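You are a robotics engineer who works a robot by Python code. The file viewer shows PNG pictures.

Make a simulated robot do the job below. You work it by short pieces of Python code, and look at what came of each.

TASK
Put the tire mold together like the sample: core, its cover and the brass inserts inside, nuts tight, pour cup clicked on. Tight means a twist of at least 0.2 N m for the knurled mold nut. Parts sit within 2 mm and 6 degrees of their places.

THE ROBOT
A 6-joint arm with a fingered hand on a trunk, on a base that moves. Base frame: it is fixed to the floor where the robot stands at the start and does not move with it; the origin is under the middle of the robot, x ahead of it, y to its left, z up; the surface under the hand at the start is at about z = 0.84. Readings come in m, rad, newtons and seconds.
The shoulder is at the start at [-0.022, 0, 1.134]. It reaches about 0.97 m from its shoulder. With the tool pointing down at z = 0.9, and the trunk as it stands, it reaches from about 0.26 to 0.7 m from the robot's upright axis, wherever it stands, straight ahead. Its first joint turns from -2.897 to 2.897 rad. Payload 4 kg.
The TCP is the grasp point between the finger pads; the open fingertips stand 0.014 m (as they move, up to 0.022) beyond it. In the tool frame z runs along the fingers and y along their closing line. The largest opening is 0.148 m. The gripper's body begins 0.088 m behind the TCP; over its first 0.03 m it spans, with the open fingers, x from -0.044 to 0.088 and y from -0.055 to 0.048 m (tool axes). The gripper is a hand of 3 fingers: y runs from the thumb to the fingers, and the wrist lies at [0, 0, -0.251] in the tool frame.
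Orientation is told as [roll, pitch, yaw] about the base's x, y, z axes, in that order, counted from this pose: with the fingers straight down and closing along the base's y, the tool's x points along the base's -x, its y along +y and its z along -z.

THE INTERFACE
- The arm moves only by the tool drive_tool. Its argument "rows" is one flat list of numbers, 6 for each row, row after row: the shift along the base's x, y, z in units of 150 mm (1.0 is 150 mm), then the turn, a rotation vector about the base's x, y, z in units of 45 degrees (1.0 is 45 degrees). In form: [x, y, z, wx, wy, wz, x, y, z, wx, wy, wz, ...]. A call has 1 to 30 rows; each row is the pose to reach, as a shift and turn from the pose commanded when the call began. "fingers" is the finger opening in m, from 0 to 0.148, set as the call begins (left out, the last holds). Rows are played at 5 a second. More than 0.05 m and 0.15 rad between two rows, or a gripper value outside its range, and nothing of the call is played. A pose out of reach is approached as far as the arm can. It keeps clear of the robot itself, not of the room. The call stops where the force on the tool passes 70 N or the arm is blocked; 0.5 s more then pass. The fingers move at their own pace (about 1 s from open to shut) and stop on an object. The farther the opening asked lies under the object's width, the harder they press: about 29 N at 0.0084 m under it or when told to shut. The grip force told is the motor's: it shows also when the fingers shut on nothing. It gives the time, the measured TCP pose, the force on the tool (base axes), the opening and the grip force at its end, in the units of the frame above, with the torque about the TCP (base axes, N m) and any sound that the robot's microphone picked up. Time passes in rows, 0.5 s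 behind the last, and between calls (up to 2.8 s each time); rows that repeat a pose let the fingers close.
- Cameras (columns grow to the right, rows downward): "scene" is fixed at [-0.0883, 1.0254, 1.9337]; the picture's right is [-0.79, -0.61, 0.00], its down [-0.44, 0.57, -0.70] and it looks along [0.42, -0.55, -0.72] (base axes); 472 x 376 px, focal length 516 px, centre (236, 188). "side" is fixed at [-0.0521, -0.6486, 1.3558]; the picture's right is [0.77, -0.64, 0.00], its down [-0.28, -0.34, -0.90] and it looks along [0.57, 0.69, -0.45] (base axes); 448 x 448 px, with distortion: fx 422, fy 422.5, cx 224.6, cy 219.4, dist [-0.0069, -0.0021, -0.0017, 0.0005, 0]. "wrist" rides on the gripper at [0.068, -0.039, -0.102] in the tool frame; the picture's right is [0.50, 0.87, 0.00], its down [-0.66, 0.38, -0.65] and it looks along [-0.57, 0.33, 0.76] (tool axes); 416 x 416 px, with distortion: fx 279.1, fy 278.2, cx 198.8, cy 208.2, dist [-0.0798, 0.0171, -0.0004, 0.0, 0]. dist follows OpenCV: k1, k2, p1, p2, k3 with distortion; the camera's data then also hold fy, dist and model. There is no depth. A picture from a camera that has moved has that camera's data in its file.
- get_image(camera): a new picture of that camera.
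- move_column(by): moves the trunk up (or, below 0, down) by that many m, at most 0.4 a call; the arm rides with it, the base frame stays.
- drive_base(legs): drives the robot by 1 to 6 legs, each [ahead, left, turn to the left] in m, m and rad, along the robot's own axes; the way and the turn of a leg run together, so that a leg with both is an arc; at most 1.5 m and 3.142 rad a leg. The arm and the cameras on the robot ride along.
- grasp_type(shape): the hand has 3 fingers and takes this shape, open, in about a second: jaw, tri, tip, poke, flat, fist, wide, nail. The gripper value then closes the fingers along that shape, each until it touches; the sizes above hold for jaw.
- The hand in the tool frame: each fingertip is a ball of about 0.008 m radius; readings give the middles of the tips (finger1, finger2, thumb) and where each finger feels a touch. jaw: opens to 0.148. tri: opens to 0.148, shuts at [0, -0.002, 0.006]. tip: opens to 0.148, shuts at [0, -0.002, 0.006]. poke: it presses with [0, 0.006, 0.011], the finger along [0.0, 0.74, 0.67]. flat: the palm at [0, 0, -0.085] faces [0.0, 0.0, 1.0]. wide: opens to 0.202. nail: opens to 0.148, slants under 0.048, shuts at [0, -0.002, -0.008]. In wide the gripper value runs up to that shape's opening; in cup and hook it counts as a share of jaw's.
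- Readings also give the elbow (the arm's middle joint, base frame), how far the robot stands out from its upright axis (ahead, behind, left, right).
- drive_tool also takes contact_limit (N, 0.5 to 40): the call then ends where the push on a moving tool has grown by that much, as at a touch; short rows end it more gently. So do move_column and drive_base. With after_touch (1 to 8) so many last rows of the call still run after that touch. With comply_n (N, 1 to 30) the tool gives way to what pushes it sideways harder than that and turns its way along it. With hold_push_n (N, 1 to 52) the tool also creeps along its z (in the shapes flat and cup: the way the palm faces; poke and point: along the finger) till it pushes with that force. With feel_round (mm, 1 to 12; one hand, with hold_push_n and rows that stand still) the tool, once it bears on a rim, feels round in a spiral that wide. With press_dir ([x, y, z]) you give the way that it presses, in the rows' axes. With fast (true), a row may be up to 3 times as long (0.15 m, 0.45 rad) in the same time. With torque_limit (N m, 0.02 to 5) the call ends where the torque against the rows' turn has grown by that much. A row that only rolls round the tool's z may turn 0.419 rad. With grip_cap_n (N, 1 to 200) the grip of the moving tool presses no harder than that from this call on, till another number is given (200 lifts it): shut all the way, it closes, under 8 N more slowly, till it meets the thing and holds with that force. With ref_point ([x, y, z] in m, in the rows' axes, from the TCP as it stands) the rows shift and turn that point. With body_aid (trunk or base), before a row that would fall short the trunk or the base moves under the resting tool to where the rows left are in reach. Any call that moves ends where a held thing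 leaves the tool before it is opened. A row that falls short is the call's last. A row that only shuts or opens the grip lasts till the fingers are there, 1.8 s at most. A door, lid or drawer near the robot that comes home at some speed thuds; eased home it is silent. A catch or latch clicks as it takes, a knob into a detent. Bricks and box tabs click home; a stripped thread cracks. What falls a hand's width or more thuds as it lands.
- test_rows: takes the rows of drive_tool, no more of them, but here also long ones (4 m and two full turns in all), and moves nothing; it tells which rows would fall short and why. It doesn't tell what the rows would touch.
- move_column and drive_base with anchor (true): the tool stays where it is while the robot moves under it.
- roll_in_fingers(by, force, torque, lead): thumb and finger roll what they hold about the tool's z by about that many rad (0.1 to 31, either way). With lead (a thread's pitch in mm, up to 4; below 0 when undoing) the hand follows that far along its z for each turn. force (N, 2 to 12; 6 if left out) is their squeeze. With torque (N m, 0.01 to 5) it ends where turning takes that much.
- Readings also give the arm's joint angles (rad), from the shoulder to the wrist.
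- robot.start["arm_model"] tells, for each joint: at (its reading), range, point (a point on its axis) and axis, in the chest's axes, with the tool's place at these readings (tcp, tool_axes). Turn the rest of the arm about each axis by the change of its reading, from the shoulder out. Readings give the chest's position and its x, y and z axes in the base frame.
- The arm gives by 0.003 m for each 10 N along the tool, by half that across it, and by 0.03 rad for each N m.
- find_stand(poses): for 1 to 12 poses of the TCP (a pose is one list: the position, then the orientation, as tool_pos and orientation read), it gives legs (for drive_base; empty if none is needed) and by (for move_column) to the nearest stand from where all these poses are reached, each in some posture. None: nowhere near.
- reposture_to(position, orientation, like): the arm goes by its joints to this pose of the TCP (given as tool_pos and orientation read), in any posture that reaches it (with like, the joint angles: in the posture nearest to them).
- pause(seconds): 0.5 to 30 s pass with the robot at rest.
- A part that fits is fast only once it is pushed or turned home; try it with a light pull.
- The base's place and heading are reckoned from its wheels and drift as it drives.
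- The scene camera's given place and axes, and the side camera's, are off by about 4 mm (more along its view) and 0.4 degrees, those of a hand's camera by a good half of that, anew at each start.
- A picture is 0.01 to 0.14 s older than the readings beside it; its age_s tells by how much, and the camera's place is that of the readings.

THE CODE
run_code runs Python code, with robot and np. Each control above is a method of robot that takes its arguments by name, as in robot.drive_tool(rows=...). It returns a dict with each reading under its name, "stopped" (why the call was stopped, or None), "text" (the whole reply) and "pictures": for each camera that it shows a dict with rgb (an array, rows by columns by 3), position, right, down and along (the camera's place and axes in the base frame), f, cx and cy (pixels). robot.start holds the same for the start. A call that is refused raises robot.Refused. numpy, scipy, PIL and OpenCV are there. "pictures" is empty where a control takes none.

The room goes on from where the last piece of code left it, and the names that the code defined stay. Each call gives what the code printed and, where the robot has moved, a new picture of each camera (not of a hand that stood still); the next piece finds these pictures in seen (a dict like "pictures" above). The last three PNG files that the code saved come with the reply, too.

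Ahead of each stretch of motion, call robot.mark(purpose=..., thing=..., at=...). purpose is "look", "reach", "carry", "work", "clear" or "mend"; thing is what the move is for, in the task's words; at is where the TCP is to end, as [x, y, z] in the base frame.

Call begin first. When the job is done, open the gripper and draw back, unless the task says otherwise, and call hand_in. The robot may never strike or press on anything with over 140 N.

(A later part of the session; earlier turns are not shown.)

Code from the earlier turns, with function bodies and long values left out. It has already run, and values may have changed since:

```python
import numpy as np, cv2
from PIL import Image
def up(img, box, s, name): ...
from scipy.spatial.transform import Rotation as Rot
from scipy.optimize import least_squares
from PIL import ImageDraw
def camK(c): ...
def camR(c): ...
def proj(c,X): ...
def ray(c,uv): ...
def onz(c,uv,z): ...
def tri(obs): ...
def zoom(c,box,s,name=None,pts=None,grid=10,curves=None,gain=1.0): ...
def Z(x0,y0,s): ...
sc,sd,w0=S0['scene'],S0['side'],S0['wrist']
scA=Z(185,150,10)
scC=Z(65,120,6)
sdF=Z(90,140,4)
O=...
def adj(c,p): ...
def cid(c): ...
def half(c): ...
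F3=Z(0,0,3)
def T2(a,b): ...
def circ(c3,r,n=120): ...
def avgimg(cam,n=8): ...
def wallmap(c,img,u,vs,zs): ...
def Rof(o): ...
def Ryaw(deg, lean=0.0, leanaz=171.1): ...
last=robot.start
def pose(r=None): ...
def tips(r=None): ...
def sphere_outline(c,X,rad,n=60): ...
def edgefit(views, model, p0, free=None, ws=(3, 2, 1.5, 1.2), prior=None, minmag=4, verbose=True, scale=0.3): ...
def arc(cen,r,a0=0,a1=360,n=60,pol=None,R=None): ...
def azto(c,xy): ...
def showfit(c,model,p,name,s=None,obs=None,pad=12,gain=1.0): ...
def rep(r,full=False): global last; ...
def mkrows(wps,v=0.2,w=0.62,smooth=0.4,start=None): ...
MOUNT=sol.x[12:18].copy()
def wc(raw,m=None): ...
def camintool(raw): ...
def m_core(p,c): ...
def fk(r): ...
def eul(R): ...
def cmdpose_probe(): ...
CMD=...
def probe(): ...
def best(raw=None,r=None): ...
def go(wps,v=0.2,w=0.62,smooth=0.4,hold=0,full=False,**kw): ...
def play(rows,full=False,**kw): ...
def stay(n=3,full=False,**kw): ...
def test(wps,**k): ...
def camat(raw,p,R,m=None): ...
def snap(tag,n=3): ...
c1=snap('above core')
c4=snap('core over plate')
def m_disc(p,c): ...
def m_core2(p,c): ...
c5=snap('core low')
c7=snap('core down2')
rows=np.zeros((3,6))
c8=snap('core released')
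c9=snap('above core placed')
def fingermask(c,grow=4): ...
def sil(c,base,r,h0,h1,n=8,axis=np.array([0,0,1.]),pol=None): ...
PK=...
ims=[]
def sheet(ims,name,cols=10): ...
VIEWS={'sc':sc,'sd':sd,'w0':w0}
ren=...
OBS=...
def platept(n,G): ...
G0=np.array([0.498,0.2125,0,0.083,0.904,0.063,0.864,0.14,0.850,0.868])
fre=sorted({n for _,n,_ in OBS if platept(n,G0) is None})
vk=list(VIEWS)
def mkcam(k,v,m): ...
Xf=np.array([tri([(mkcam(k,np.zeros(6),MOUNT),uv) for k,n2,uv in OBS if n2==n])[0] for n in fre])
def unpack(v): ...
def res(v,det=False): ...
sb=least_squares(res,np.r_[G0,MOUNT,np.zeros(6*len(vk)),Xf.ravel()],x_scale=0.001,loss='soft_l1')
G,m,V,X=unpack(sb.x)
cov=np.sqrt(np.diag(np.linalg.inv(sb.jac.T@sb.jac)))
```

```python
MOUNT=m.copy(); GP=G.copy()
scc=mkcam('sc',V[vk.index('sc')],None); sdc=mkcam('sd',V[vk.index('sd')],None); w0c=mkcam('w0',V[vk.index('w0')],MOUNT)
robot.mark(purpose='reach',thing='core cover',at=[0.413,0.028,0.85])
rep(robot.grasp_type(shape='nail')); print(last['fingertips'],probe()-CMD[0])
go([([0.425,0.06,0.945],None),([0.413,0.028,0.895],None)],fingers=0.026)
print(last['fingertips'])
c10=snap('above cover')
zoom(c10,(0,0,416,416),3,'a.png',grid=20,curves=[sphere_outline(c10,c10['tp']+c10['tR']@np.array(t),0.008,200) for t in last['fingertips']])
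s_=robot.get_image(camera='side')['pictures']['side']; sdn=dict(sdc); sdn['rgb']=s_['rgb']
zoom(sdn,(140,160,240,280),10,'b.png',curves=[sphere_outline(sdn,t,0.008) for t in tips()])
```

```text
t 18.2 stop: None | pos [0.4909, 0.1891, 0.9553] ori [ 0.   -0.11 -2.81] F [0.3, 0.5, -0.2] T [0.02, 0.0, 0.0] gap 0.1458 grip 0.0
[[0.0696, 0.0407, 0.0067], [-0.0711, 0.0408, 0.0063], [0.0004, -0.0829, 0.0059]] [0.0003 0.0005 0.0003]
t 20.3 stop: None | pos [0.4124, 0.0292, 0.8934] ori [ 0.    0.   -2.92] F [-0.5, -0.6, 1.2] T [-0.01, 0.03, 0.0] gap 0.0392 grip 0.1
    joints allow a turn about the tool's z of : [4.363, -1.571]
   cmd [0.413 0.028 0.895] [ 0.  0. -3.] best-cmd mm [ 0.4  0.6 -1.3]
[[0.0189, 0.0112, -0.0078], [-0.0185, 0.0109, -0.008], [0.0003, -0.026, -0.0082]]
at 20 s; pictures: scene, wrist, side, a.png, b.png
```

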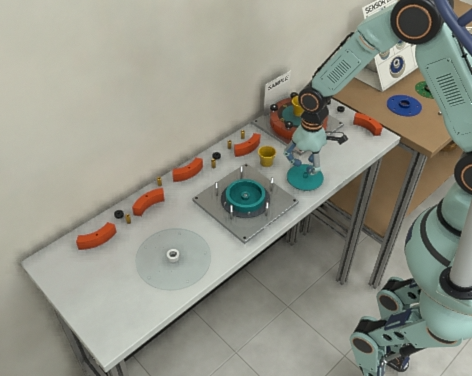

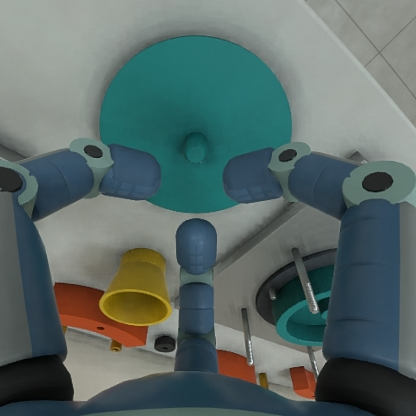

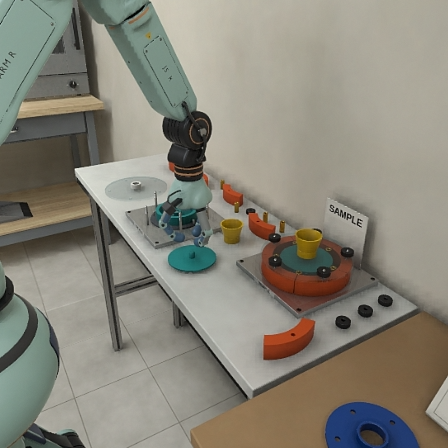

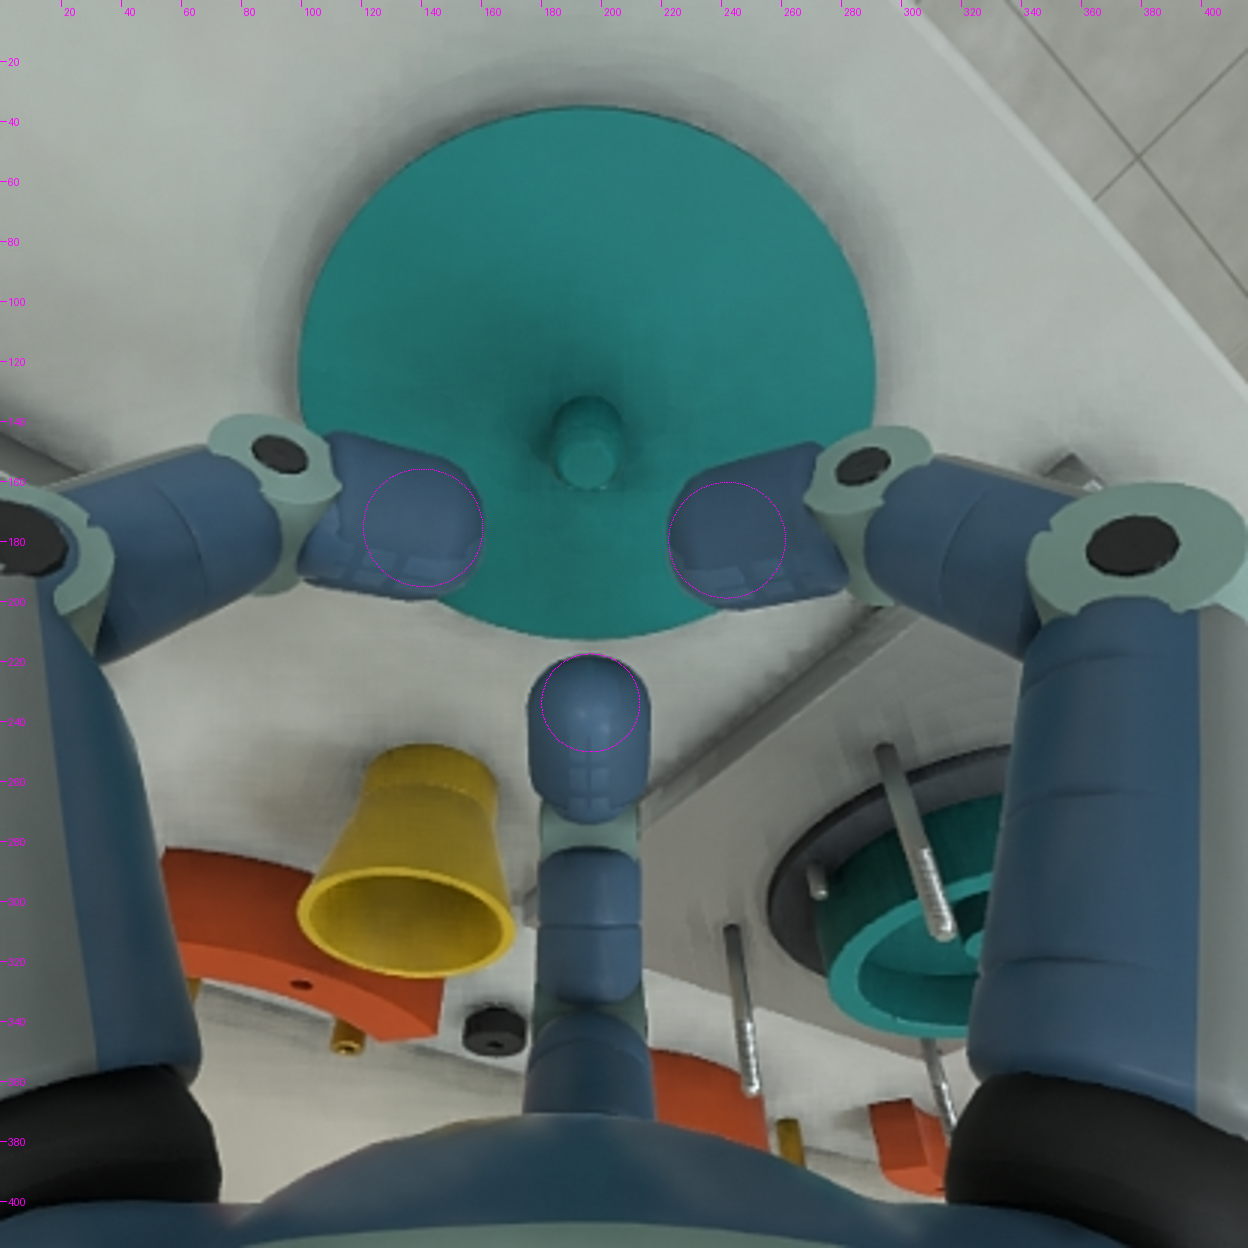

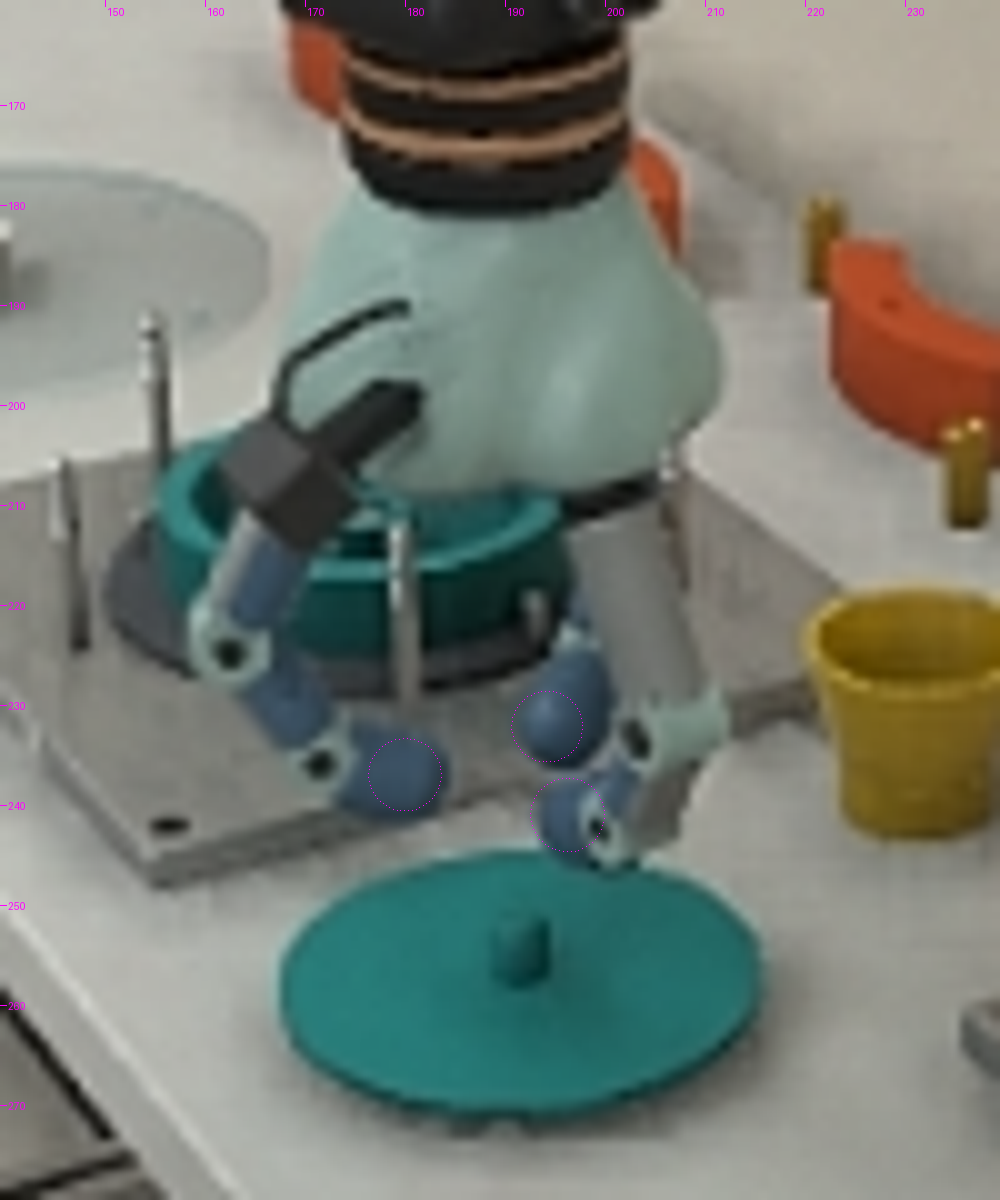

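```python
c10['mask']=fingermask(c10)
def m_cover(p,c):
    x,y,z,r,hk,rk,rt=p; az=azto(c,(0.413,0.028))
    out=[arc((x,y,z),r,az+80,az+280,50),arc((x,y,z),r,az-80,az+80,40),arc((x,y,z),rk,az-70,az+70,12),sil(c,(x,y,z),rk,0.002,0.008,4)]
    if 'tp' in c: out.append(arc((x,y,z+hk),rt,az-80,az+80,12))
    return out
pcv,_=edgefit([sdc,scc,w0c],m_cover,[0.413,0.028,0.848,0.055,0.013,0.006,0.005],free=[0,1,2,3,5],ws=(2,1.5,1))
pcv2,_=edgefit([c10],m_cover,pcv,free=[0,1,2,4,5,6],ws=(5,3,2,1),minmag=2)
showfit(c10,m_cover,pcv2,'a.png',gain=1.5)
zoom(c10,(170,120,220,175),16,'b.png',gain=2,curves=[proj(c10,X) for X,_,_ in m_cover(pcv2,c10)])
```

```text
fit [0.4139 0.0285 0.8488 0.0554 0.013  0.0068 0.005 ] n 322 med 0.198 sd mm [0.1  0.14 0.15 0.08 0.1 ]
fit [0.413  0.0275 0.8505 0.0554 0.0138 0.007  0.0052] n 83 med 0.173 sd mm [0.05 0.04 0.09 0.52 0.06 0.18]
at 20 s; pictures: a.png, b.png
```

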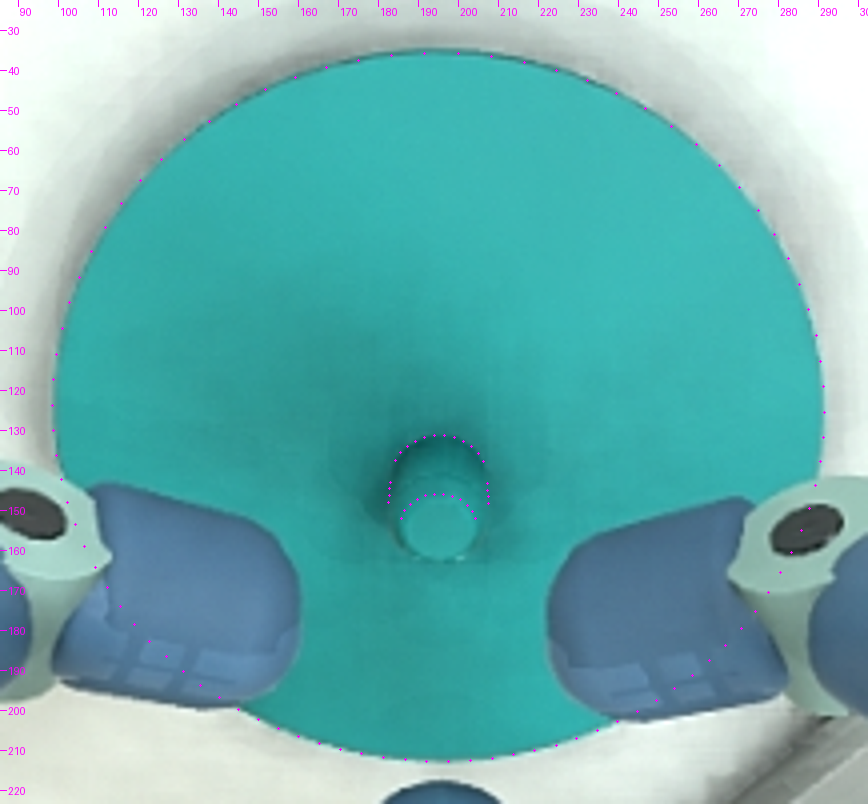

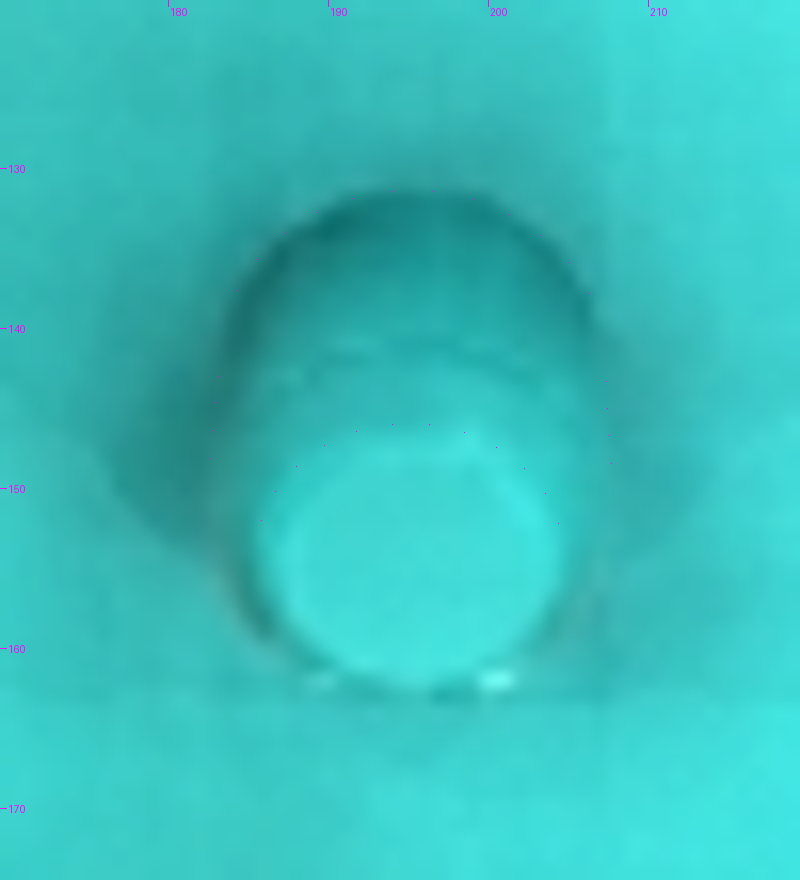

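```python
xy=pcv2[:2]+np.array([0,0.0015])
go([([*xy,0.858],None)],v=0.1)
go([([*xy,0.846],None)],v=0.012,smooth=0.2,contact_limit=2.5)
print(last['fingertips'])
c11=snap('cover touch')
stay(4,fingers=0.0,grip_cap_n=8,full=True)
c12=snap('cover gripped')
zoom(c12,(80,60,320,280),5,'a.png',grid=20,curves=[sphere_outline(c12,c12['tp']+c12['tR']@np.array(t),0.008,200) for t in last['fingertips']],gain=1.4)
```

```text
t 21.7 stop: None | pos [0.4135, 0.0284, 0.8585] ori [-0.06  0.   -2.75] F [0.5, -0.4, 0.0] T [-0.01, 0.0, 0.0] gap 0.0255 grip 0.1
    joints allow a turn about the tool's z of : [4.363, -1.571]
   cmd [0.413 0.029 0.858] [ 0.  0. -3.] best-cmd mm [ 1.5 -0.3  0.6]
t 23.5 stop: stopped in row 7: the force on the tool changed by as much as was asked; the commanded pose now lies on the row's line, as far along as the tool got | pos [0.4132, 0.0312, 0.8495] ori [-0.06  0.   -2.75] F [0.5, -0.7, 0.7] T [0.04, 0.0, -0.03] gap 0.0261 grip 0.1
    joints allow a turn about the tool's z of : [4.363, -1.571]
    stopped in row 7 : the force on the tool changed by as much as was asked; the commanded pose now lies on the row's line, as far along as the tool got
   cmd resync [ 0.  -0.1  2.8]
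   cmd [0.4131 0.0288 0.8488] [ 0.  0. -3.] best-cmd mm [0.7 1.7 0.5]
[[0.0175, 0.0112, -0.0081], [-0.018, 0.0098, -0.0084], [-0.0003, -0.0204, -0.0081]]
time: 24.7
tool_pos: [0.4121, 0.03, 0.8488]
orientation: [-0.001, 0.0, -0.048]
ft_force: [-0.3, 0.4, 0.1]
mean force: [-0.05, -0.04, 0.3]
wrist_torque: [0.04, 0.03, -0.02]
finger_gap: 0.0116
grip_force: 5.6
shape: nail
fingertips: [[0.0116, 0.0063, -0.0085], [-0.0111, 0.0056, -0.0093], [0.0009, -0.0129, -0.0091]]
touch: [[0.0063, 0.0044, -0.0078], [-0.0055, 0.0034, -0.0089], [-0.0016, -0.0068, -0.0085]]
joint angles: [-0.072, 0.553, 0.0, 2.059, -0.026, 0.407, -1.428]
elbow: [0.246, 0.014, 1.4001]
joints allow a turn about the tool's z of: [4.363, -1.571]
trunk travel left (down, up): [-0.283, 0.034]
robot x, y, heading: [-0.0018, 0.003, -0.003]
stands out: [0.477, 0.272, 0.342, 0.26]
chest position: [-0.0511, -0.0004, 1.1372]
chest axes: [[0.9923, 0.0, -0.1235], [0.0, 1.0, 0.0], [0.1235, 0.0, 0.9923]]
   cmd resync [1.1 0.5 0.2]
   cmd [0.4142 0.0293 0.849 ] [ 0.  0. -3.] best-cmd mm [-1.6  1.  -0.4]
at 25 s; pictures: scene, wrist, side, a.png
```

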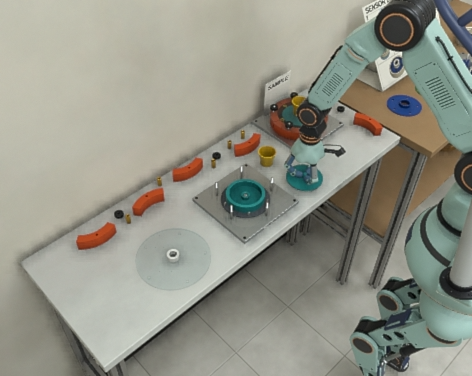

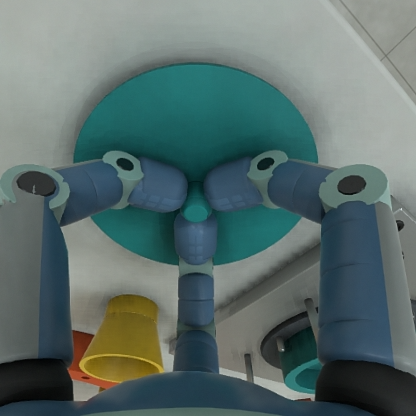

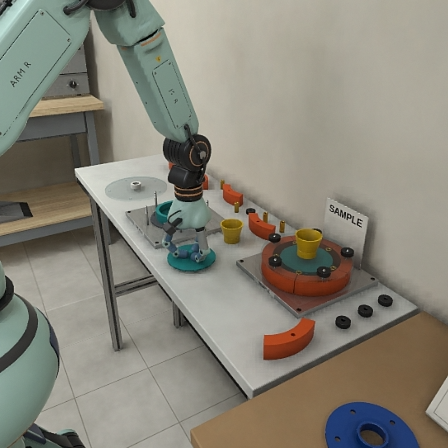

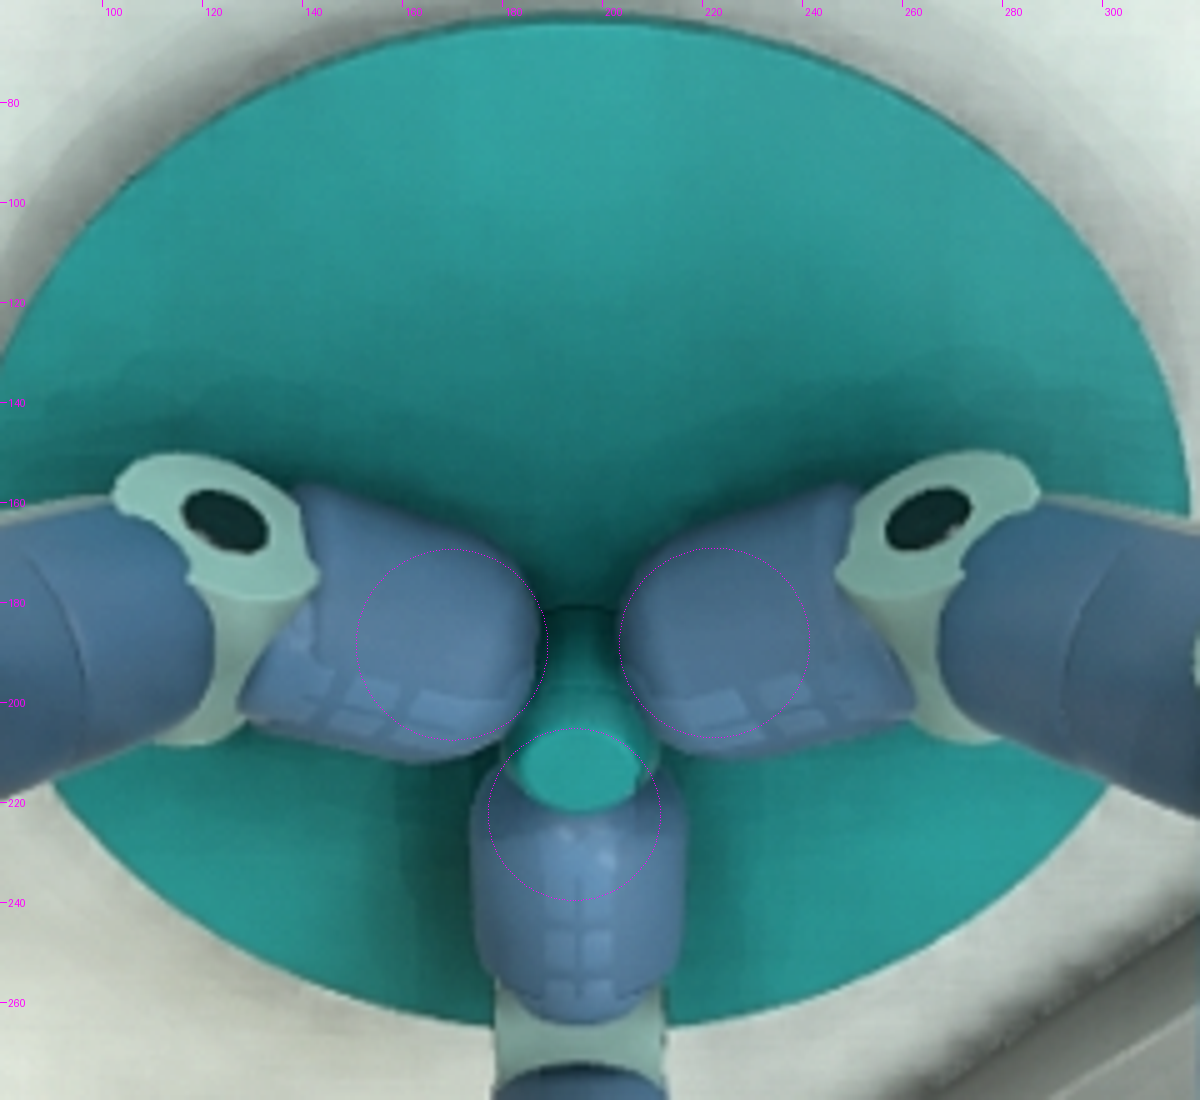

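```python
CMD[0]=np.array([0.413,0.029,0.8489])
def play(rows,full=False,**kw):
    rows=np.array(rows,float).reshape(-1,6); p0,Rp=CMD[0].copy(),CMD[1].copy()
    r=rep(robot.drive_tool(rows=[float(x) for x in rows.ravel()],**kw),full)
    CMD[0]=p0+rows[-1,:3]*0.15; CMD[1]=Rot.from_rotvec(rows[-1,3:]*np.pi/4).as_matrix()@Rp
    special=any(k in kw for k in('hold_push_n','comply_n','feel_round','after_touch','ref_point'))
    if r['stopped'] and not special:
        al=np.vstack([np.zeros(6),rows]); t=np.linspace(0,len(rows),len(rows)*50+1); fine=np.array([np.interp(t,np.arange(len(al)),al[:,j]) for j in range(6)]).T
        T=cmdpose_probe(); f=np.array(last['fingertips']); Rb=best()[1]; cost=[]
        Rs=Rot.from_rotvec(fine[:,3:]*np.pi/4).as_matrix()@Rp; Ps=p0+fine[:,:3]*0.15
        cost=((Ps[:,None]+np.einsum('nij,kj->nki',Rs,f)-T)**2).sum((1,2))+(Rot.from_matrix(Rs@Rb.T).magnitude()*0.2)**2
        i=cost.argmin(); CMD[0],CMD[1]=Ps[i],Rs[i]
    d=probe()-CMD[0]
    if np.linalg.norm(d)>0.002 or special:
        print('   cmd resync',np.round(d*1000,1)); CMD[0]=CMD[0]+d
    print('   cmd',CMD[0],np.round(eul(CMD[1]),2),'best-cmd mm',np.round((best()[0]-CMD[0])*1000,1))
    return r
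robot.mark(purpose='carry',thing='core cover',at=[0.498,0.213,0.879])
p=CMD[0]
go([(p+[0,0,0.02],None,0.06),(p+[0,0.005,0.075],None,0.15),([0.490,0.195,0.935],None),([0.498,0.213,0.915],None,0.1)])
c13=snap('cover over core'); print(last['fingertips'])
zoom(c13,(0,0,416,416),3,'a.png',grid=20)
```

```text
t 27.6 stop: None | pos [0.4997, 0.2131, 0.9168] ori [-0.06  0.   -2.75] F [-0.8, 0.2, -0.1] T [-0.01, -0.02, 0.0] gap 0.0106 grip 7.9
    touch : [[0.0054, 0.0035, -0.008], [-0.0058, 0.0039, -0.009], [0.0004, -0.0065, -0.0094]]
    joints allow a turn about the tool's z of : [4.014, -1.92]
   cmd [0.498 0.213 0.915] [ 0.  0. -3.] best-cmd mm [ 1.8 -0.3  0.8]
[[0.0104, 0.0056, -0.0076], [-0.0111, 0.0056, -0.0093], [0.0002, -0.013, -0.0078]]
at 28 s; pictures: scene, wrist, side, a.png
```

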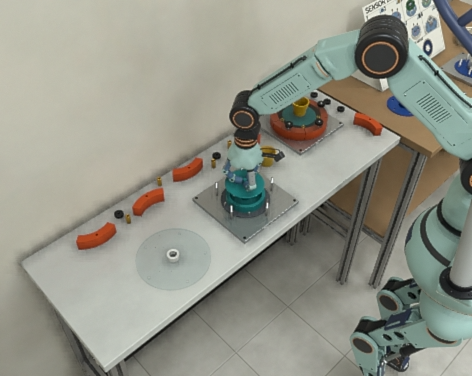

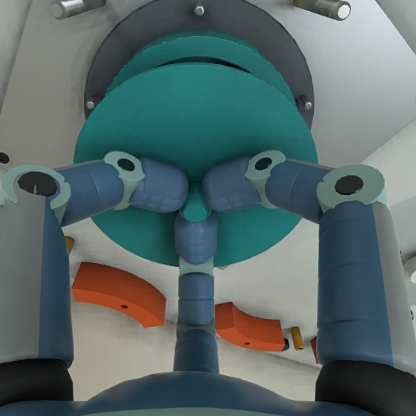

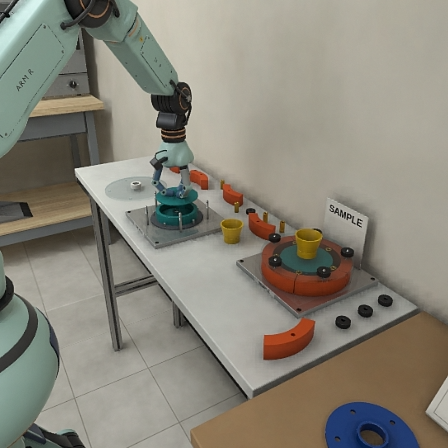

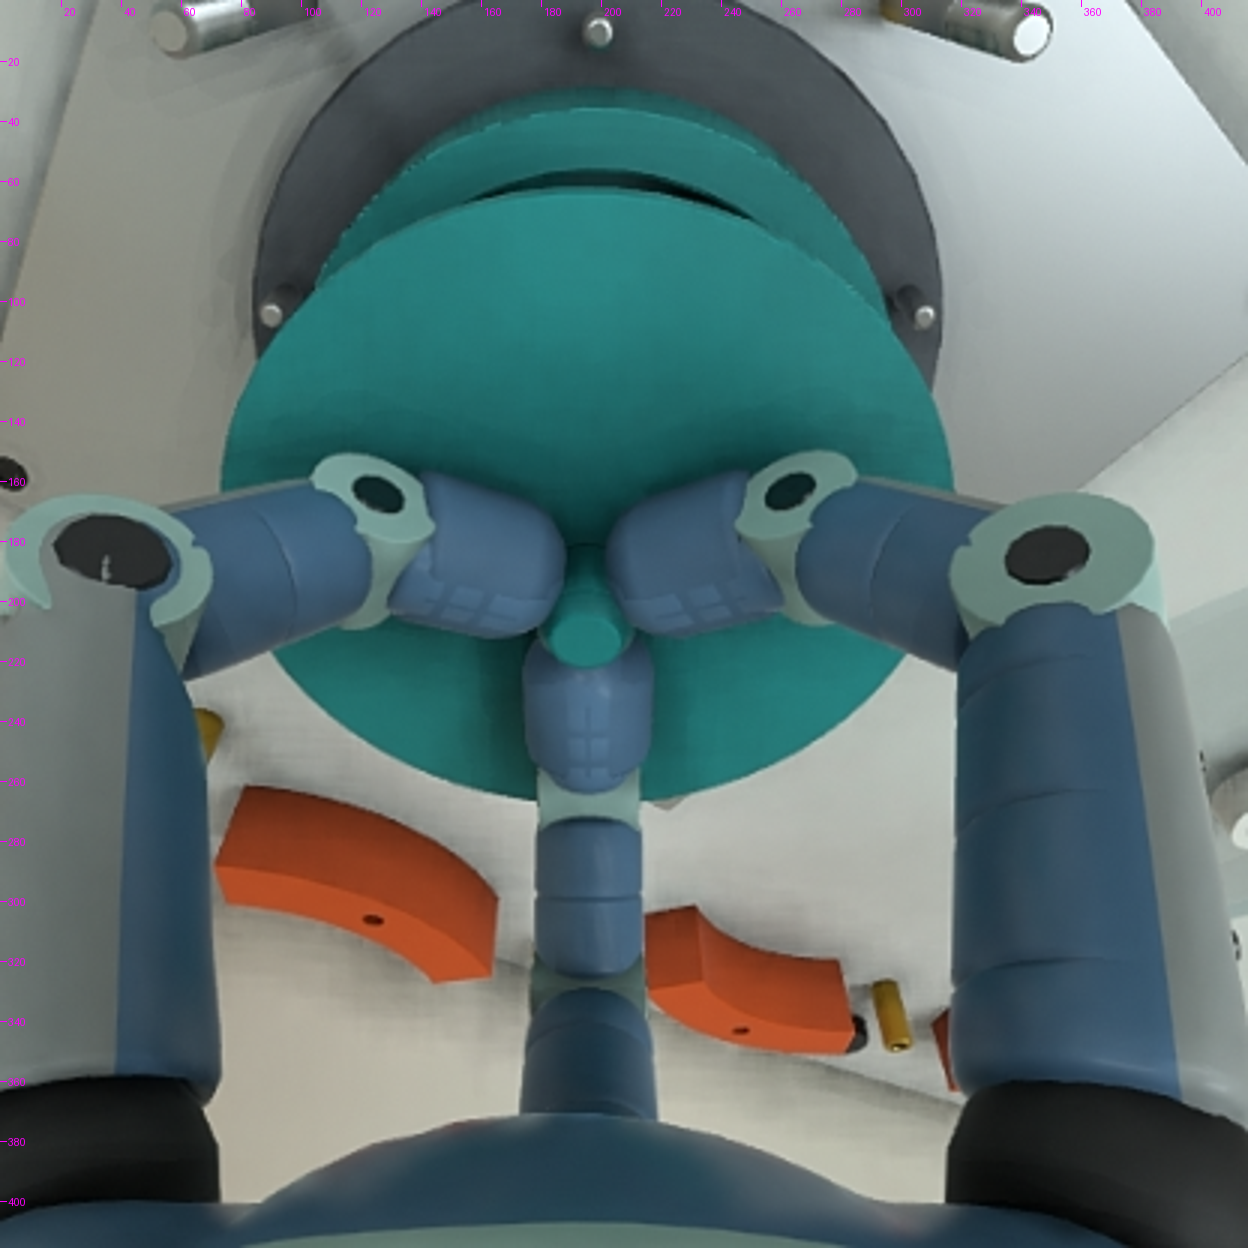

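```python
MAP={n:x for n,x in zip(fre,X)} if False else dict(zip(fre,unpack(sb.x)[3]))
def mp(n):
    x=platept(n,GP); return MAP[n] if x is None else x
def pnp(c,picks,sp=0.003,sr=0.002,Zf=F3,verbose=True):
    ns=list(picks); Xs=np.array([mp(n) for n in ns]); uv=np.array([Zf(*picks[n]) for n in ns])
    def mk(v): return camat(c['raw'],c['tp']+v[:3],Rot.from_rotvec(v[3:]).as_matrix()@c['tR'])
    f=lambda v:np.r_[((proj(mk(v),Xs)-uv)/0.35).ravel(),v[:3]/sp,v[3:]/sr]
    s=least_squares(f,np.zeros(6),x_scale=0.001,loss='soft_l1'); c2=mk(s.x)
    if 'mask' in c: c2['mask']=c['mask']
    if verbose: print('pnp d(mm,mrad)',np.round(s.x*1000,2),'res',np.round(np.abs(proj(c2,Xs)-uv).max(1),2),'sd',np.round(np.sqrt(np.diag(np.linalg.inv(s.jac.T@s.jac)))[:3]*1000,2))
    return c2
c13['mask']=fingermask(c13)
k13=pnp(c13,{'st243':(170,36),'st171':(1032,35),'pin207':(598,33),'pin279':(271,315),'pin135':(925,316),'s2':(373,920),'s3':(741,1030),'i5':(899,1046)})
k9=pnp(c9,PK['c9'][1])
qc,_=edgefit([k9],m_core2,[GP[0],GP[1],0.877,0.055,0.046,-0.0069,0.0119,0,0],free=[0,1,2,3,4,5,6],ws=(4,2,1))
def m_cover2(p,c):
    x,y,z,r,a,b=p; R=Rot.from_rotvec([a,b,0]).as_matrix()
    return [arc((x,y,z),r,130,285,40,R=R),arc((x,y,z),r,-25,15,12,R=R),arc((x,y,z),r,40,80,12,R=R),arc((x,y,z),0.007,190,225,4,R=R)]
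q,_=edgefit([k13],m_cover2,[*k13['tp'],0.0552,0,0],free=[0,1,2,4,5],ws=(5,3,2,1),minmag=2)
print('in hand',q[:3]-k13['tp'],'needed',qc[:3]-q[:3])
showfit(k13,m_cover2,q,'a.png',gain=1.3)
```

```text
pnp d(mm,mrad) [ 1.9  -0.17 -0.11  0.68 -0.72 -0.62] res [0.74 0.19 0.45 0.34 0.14 0.04 0.33 0.33] sd [0.09 0.1  0.17]
pnp d(mm,mrad) [ 0.44 -0.71  0.07  1.16 -0.05  1.26] res [0.12 0.27 0.38 0.62 0.56 0.44 0.34 0.5  0.12 0.17 0.25 0.28 0.28 0.28 0.29 0.05 0.15 0.2  0.16 0.24] sd [0.12 0.13 0.19]
fit [ 1.0533  0.6371 -0.408   0.4514  0.3804 -0.0577  0.0978  0.      0.    ] n 118 med 0.181 sd mm [11440410.84  8727016.97 26496524.56  8161462.36  6877380.58  1042713.53  1769118.65]
fit [ 0.5011  0.2131  0.9153  0.0552  0.026  -0.0346] n 57 med 0.178 sd mm [0.04 0.06 0.12 1.9  2.27]
in hand [0.0012 0.0003 0.0004] needed [ 0.5522  0.424  -1.3233]
at 28 s; pictures: a.png
```

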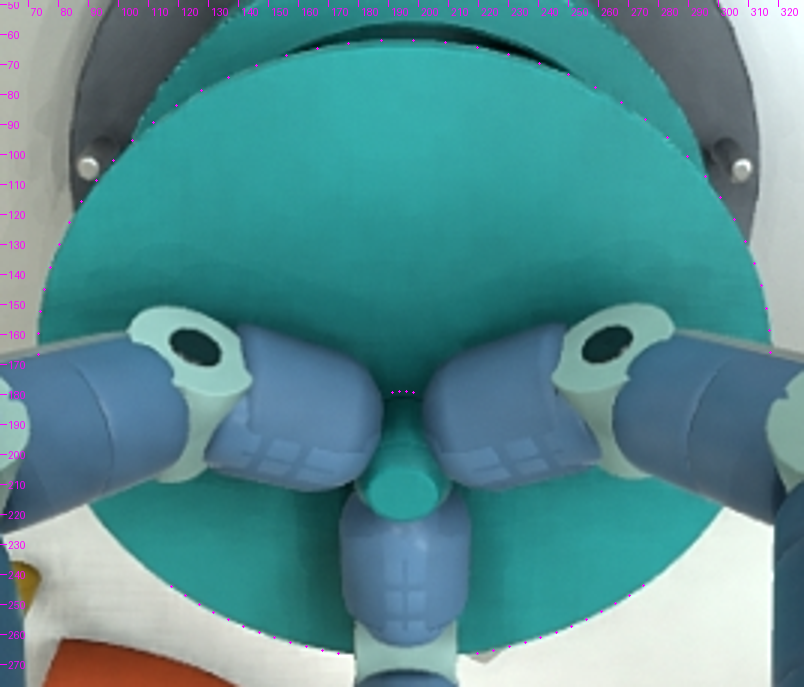

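```python
qc,_=edgefit([k9],m_core2,[GP[0],GP[1],0.877,0.055,0.046,-0.0069,0.0119,0,0],free=[0,1,2,4,5,6],ws=(4,2,1))
def m_cover2(p,c):
    x,y,z,r,a,b=p; R=Rot.from_rotvec([a,b,0]).as_matrix(); o=np.array([x,y,z])
    return [arc(o-0.003*R[:,2],r,165,250,20,R=R),arc(o,r,120,150,8,R=R),arc(o,r,265,295,8,R=R),arc(o,r,-25,15,12,R=R),arc(o,r,40,80,12,R=R)]
c12['mask']=fingermask(c12)
q0,_=edgefit([c12],m_cover2,[*c12['tp'],0.0552,0,0],free=[0,1,2,4,5],ws=(5,3,2,1),minmag=2); print(q0[:3]-c12['tp'])
q,_=edgefit([k13],m_cover2,[*k13['tp'],0.0552,0,0],free=[0,1,2,4,5],ws=(5,3,2,1),minmag=2)
print('in hand',q[:3]-k13['tp'],'needed',qc[:3]-q[:3])
```

```text
fit [ 0.4977  0.2132  0.8789  0.055   0.0464 -0.007   0.0119  0.      0.    ] n 118 med 0.181 sd mm [0.05 0.05 0.11 0.08 0.15 0.04]
fit [ 0.4154  0.0298  0.8499  0.0552  0.0032 -0.0068] n 52 med 0.095 sd mm [0.03 0.04 0.09 1.58 1.72]
[0.0013 0.0005 0.0009]
fit [ 0.5014  0.2133  0.9157  0.0552  0.0189 -0.0211] n 52 med 0.107 sd mm [0.04 0.05 0.1  1.78 1.96]
in hand [0.0015 0.0004 0.0009] needed [-0.0037 -0.     -0.0369]
at 28 s; pictures: none, as the robot has not moved
```

```python
go([(CMD[0]+[-0.003,0,-0.012],None),(CMD[0]+[-0.003,0,-0.0255],None)],v=0.06)
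c14=snap('cover low'); c14['mask']=fingermask(c14)
def marks(c,names):
    P=np.array([mp(n) for n in names]); uv=proj(c,P); ims=[]
    for n,(u,v) in zip(names,uv):
        if 3<u<412 and 3<v<412: 
            x0=int(np.clip(u-12,0,391)); y0=int(np.clip(v-12,0,391))
            im=zoom(c,(x0,y0,x0+25,y0+25),9,pts=[(u,v)],grid=5,gain=1.2); ImageDraw.Draw(im).text((90,210),n,fill=(255,255,0)); ims.append(im)
    return ims
ALLN=['st27','st99','st171','st243','st315','pin63','pin135','pin207','pin279','pin351','scA','scB','scC','scD','s2','s3','i5']
zoom(c14,(0,0,416,416),3,'a.png',grid=20,pts=proj(c14,[mp(n) for n in ALLN]))
```

```text
t 28.9 stop: None | pos [0.4942, 0.2134, 0.8884] ori [-0.06  0.   -2.75] F [0.2, 0.5, -0.9] T [0.0, 0.0, 0.0] gap 0.0106 grip 7.8
    touch : [[0.0053, 0.0028, -0.009], [-0.0069, 0.0033, -0.0085], [0.0001, -0.0071, -0.0092]]
    joints allow a turn about the tool's z of : [4.014, -1.92]
   cmd [0.495  0.213  0.8895] [ 0.  0. -3.] best-cmd mm [ 0.1 -0.2 -1. ]
at 29 s; pictures: scene, wrist, side, a.png
```

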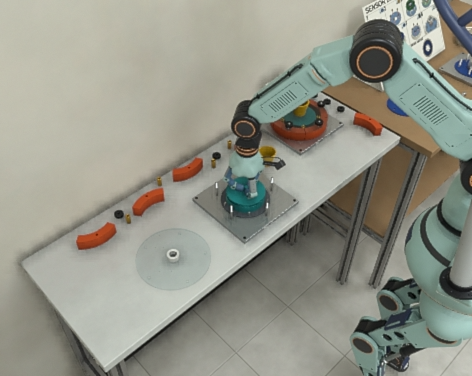

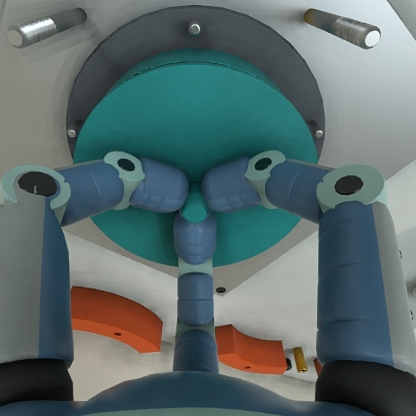

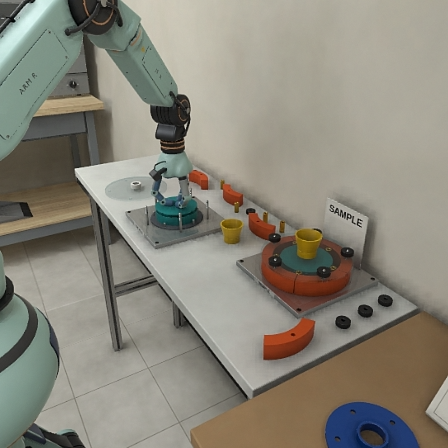

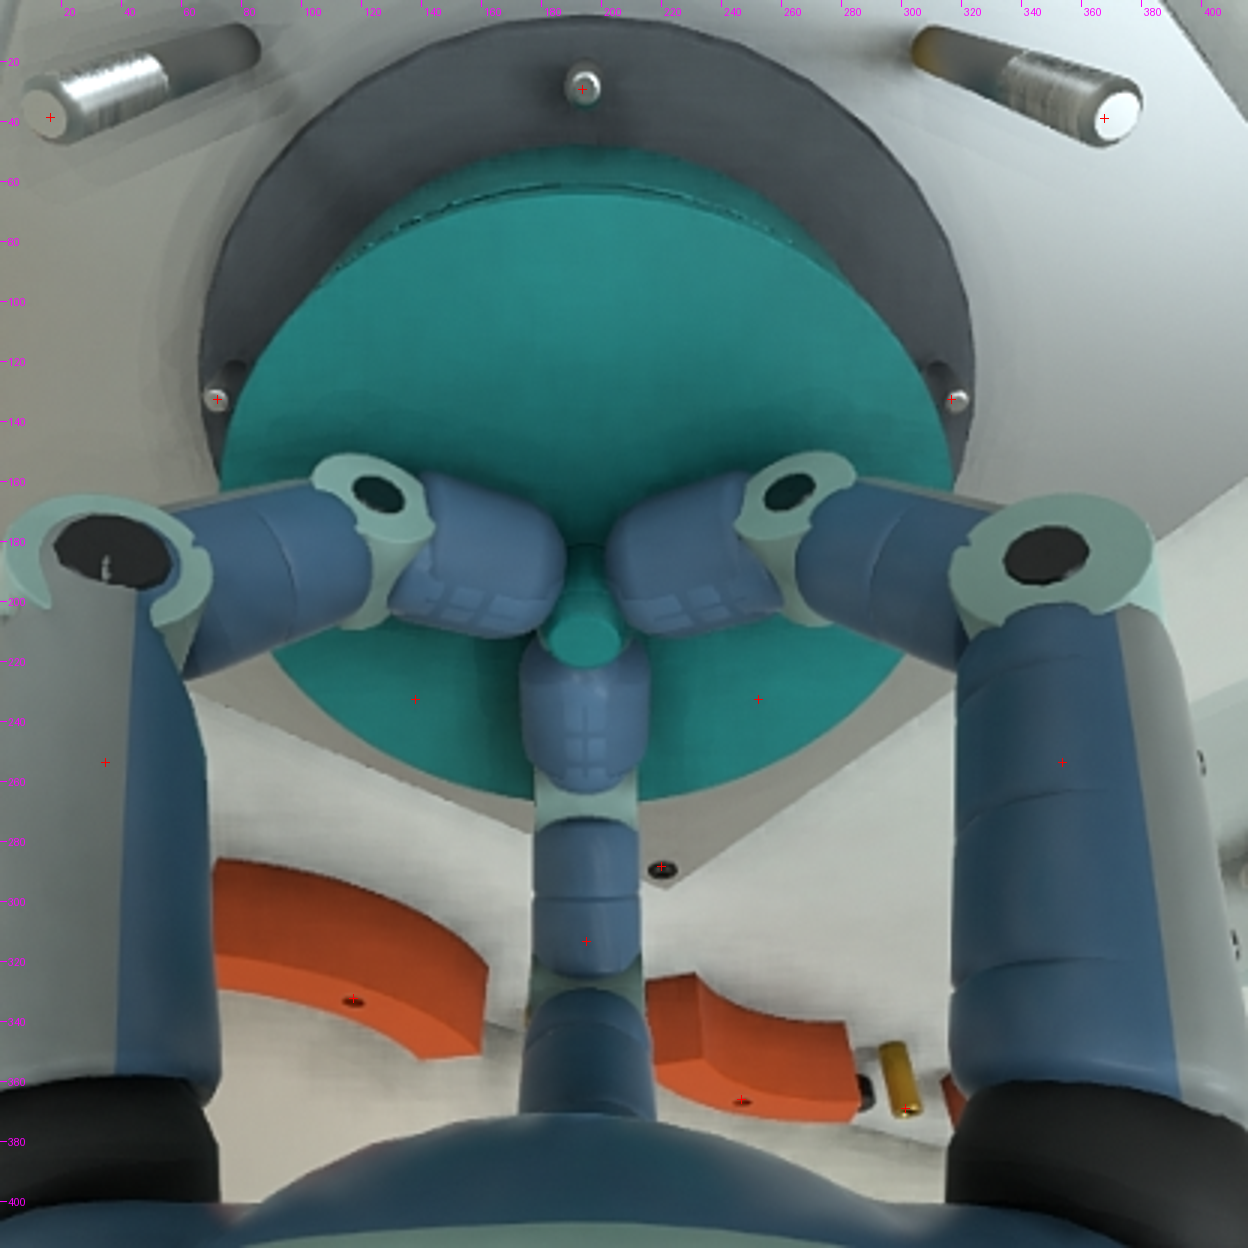

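```python
k14=pnp(c14,{'st243':(45,115),'st171':(1117,116),'pin207':(583,88),'pin279':(216,400),'pin135':(957,402),'scB':(662,870),'s2':(353,1001),'s3':(742,1102),'i5':(906,1112)})
q,_=edgefit([k14],m_cover2,[*(k14['tp']+[0.0015,0.0004,0.0009]),0.0552,0.019,-0.021],free=[0,1,2],ws=(2,1),minmag=2)
d=qc[:3]-q[:3]; print('needed',d)
assert np.abs(d[:2]).max()<0.003
robot.mark(purpose='work',thing='core cover',at=[0.497,0.213,0.88])
go([(CMD[0]+[d[0],d[1],-0.002],None,0.008),(CMD[0]+[d[0],d[1],-0.013],None)],v=0.012,smooth=0.2,contact_limit=6)
c15=snap('cover seated'); c15['mask']=fingermask(c15)
zoom(c15,(0,0,416,416),3,'a.png',grid=20,pts=proj(c15,[mp(n) for n in ALLN]))
```

```text
pnp d(mm,mrad) [ 0.52 -0.05 -1.33 -0.36 -0.57  0.62] res [0.07 0.15 0.61 0.17 0.16 0.27 0.15 0.12 0.16] sd [0.06 0.06 0.1 ]
fit [ 0.4969  0.213   0.8891  0.0552  0.019  -0.021 ] n 47 med 0.156 sd mm [0.06 0.06 0.07]
needed [ 0.0008  0.0002 -0.0103]
t 30.9 stop: stopped in row 7: the force on the tool changed by as much as was asked; the commanded pose now lies on the row's line, as far along as the tool got | pos [0.4959, 0.2126, 0.8808] ori [-0.17 -0.06 -2.92] F [0.8, 0.1, 1.7] T [-0.04, 0.03, -0.02] gap 0.011 grip 8.0
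    touch : [[0.0062, 0.003, -0.0082], [-0.0057, 0.0027, -0.0089], [-0.0003, -0.0079, -0.0077]]
    joints allow a turn about the tool's z of : [4.014, -1.92]
    stopped in row 7 : the force on the tool changed by as much as was asked; the commanded pose now lies on the row's line, as far along as the tool got
   cmd [0.4958 0.2132 0.8808] [ 0.  0. -3.] best-cmd mm [ 0.5 -0.7  0.3]
at 31 s; pictures: scene, wrist, side, a.png
```

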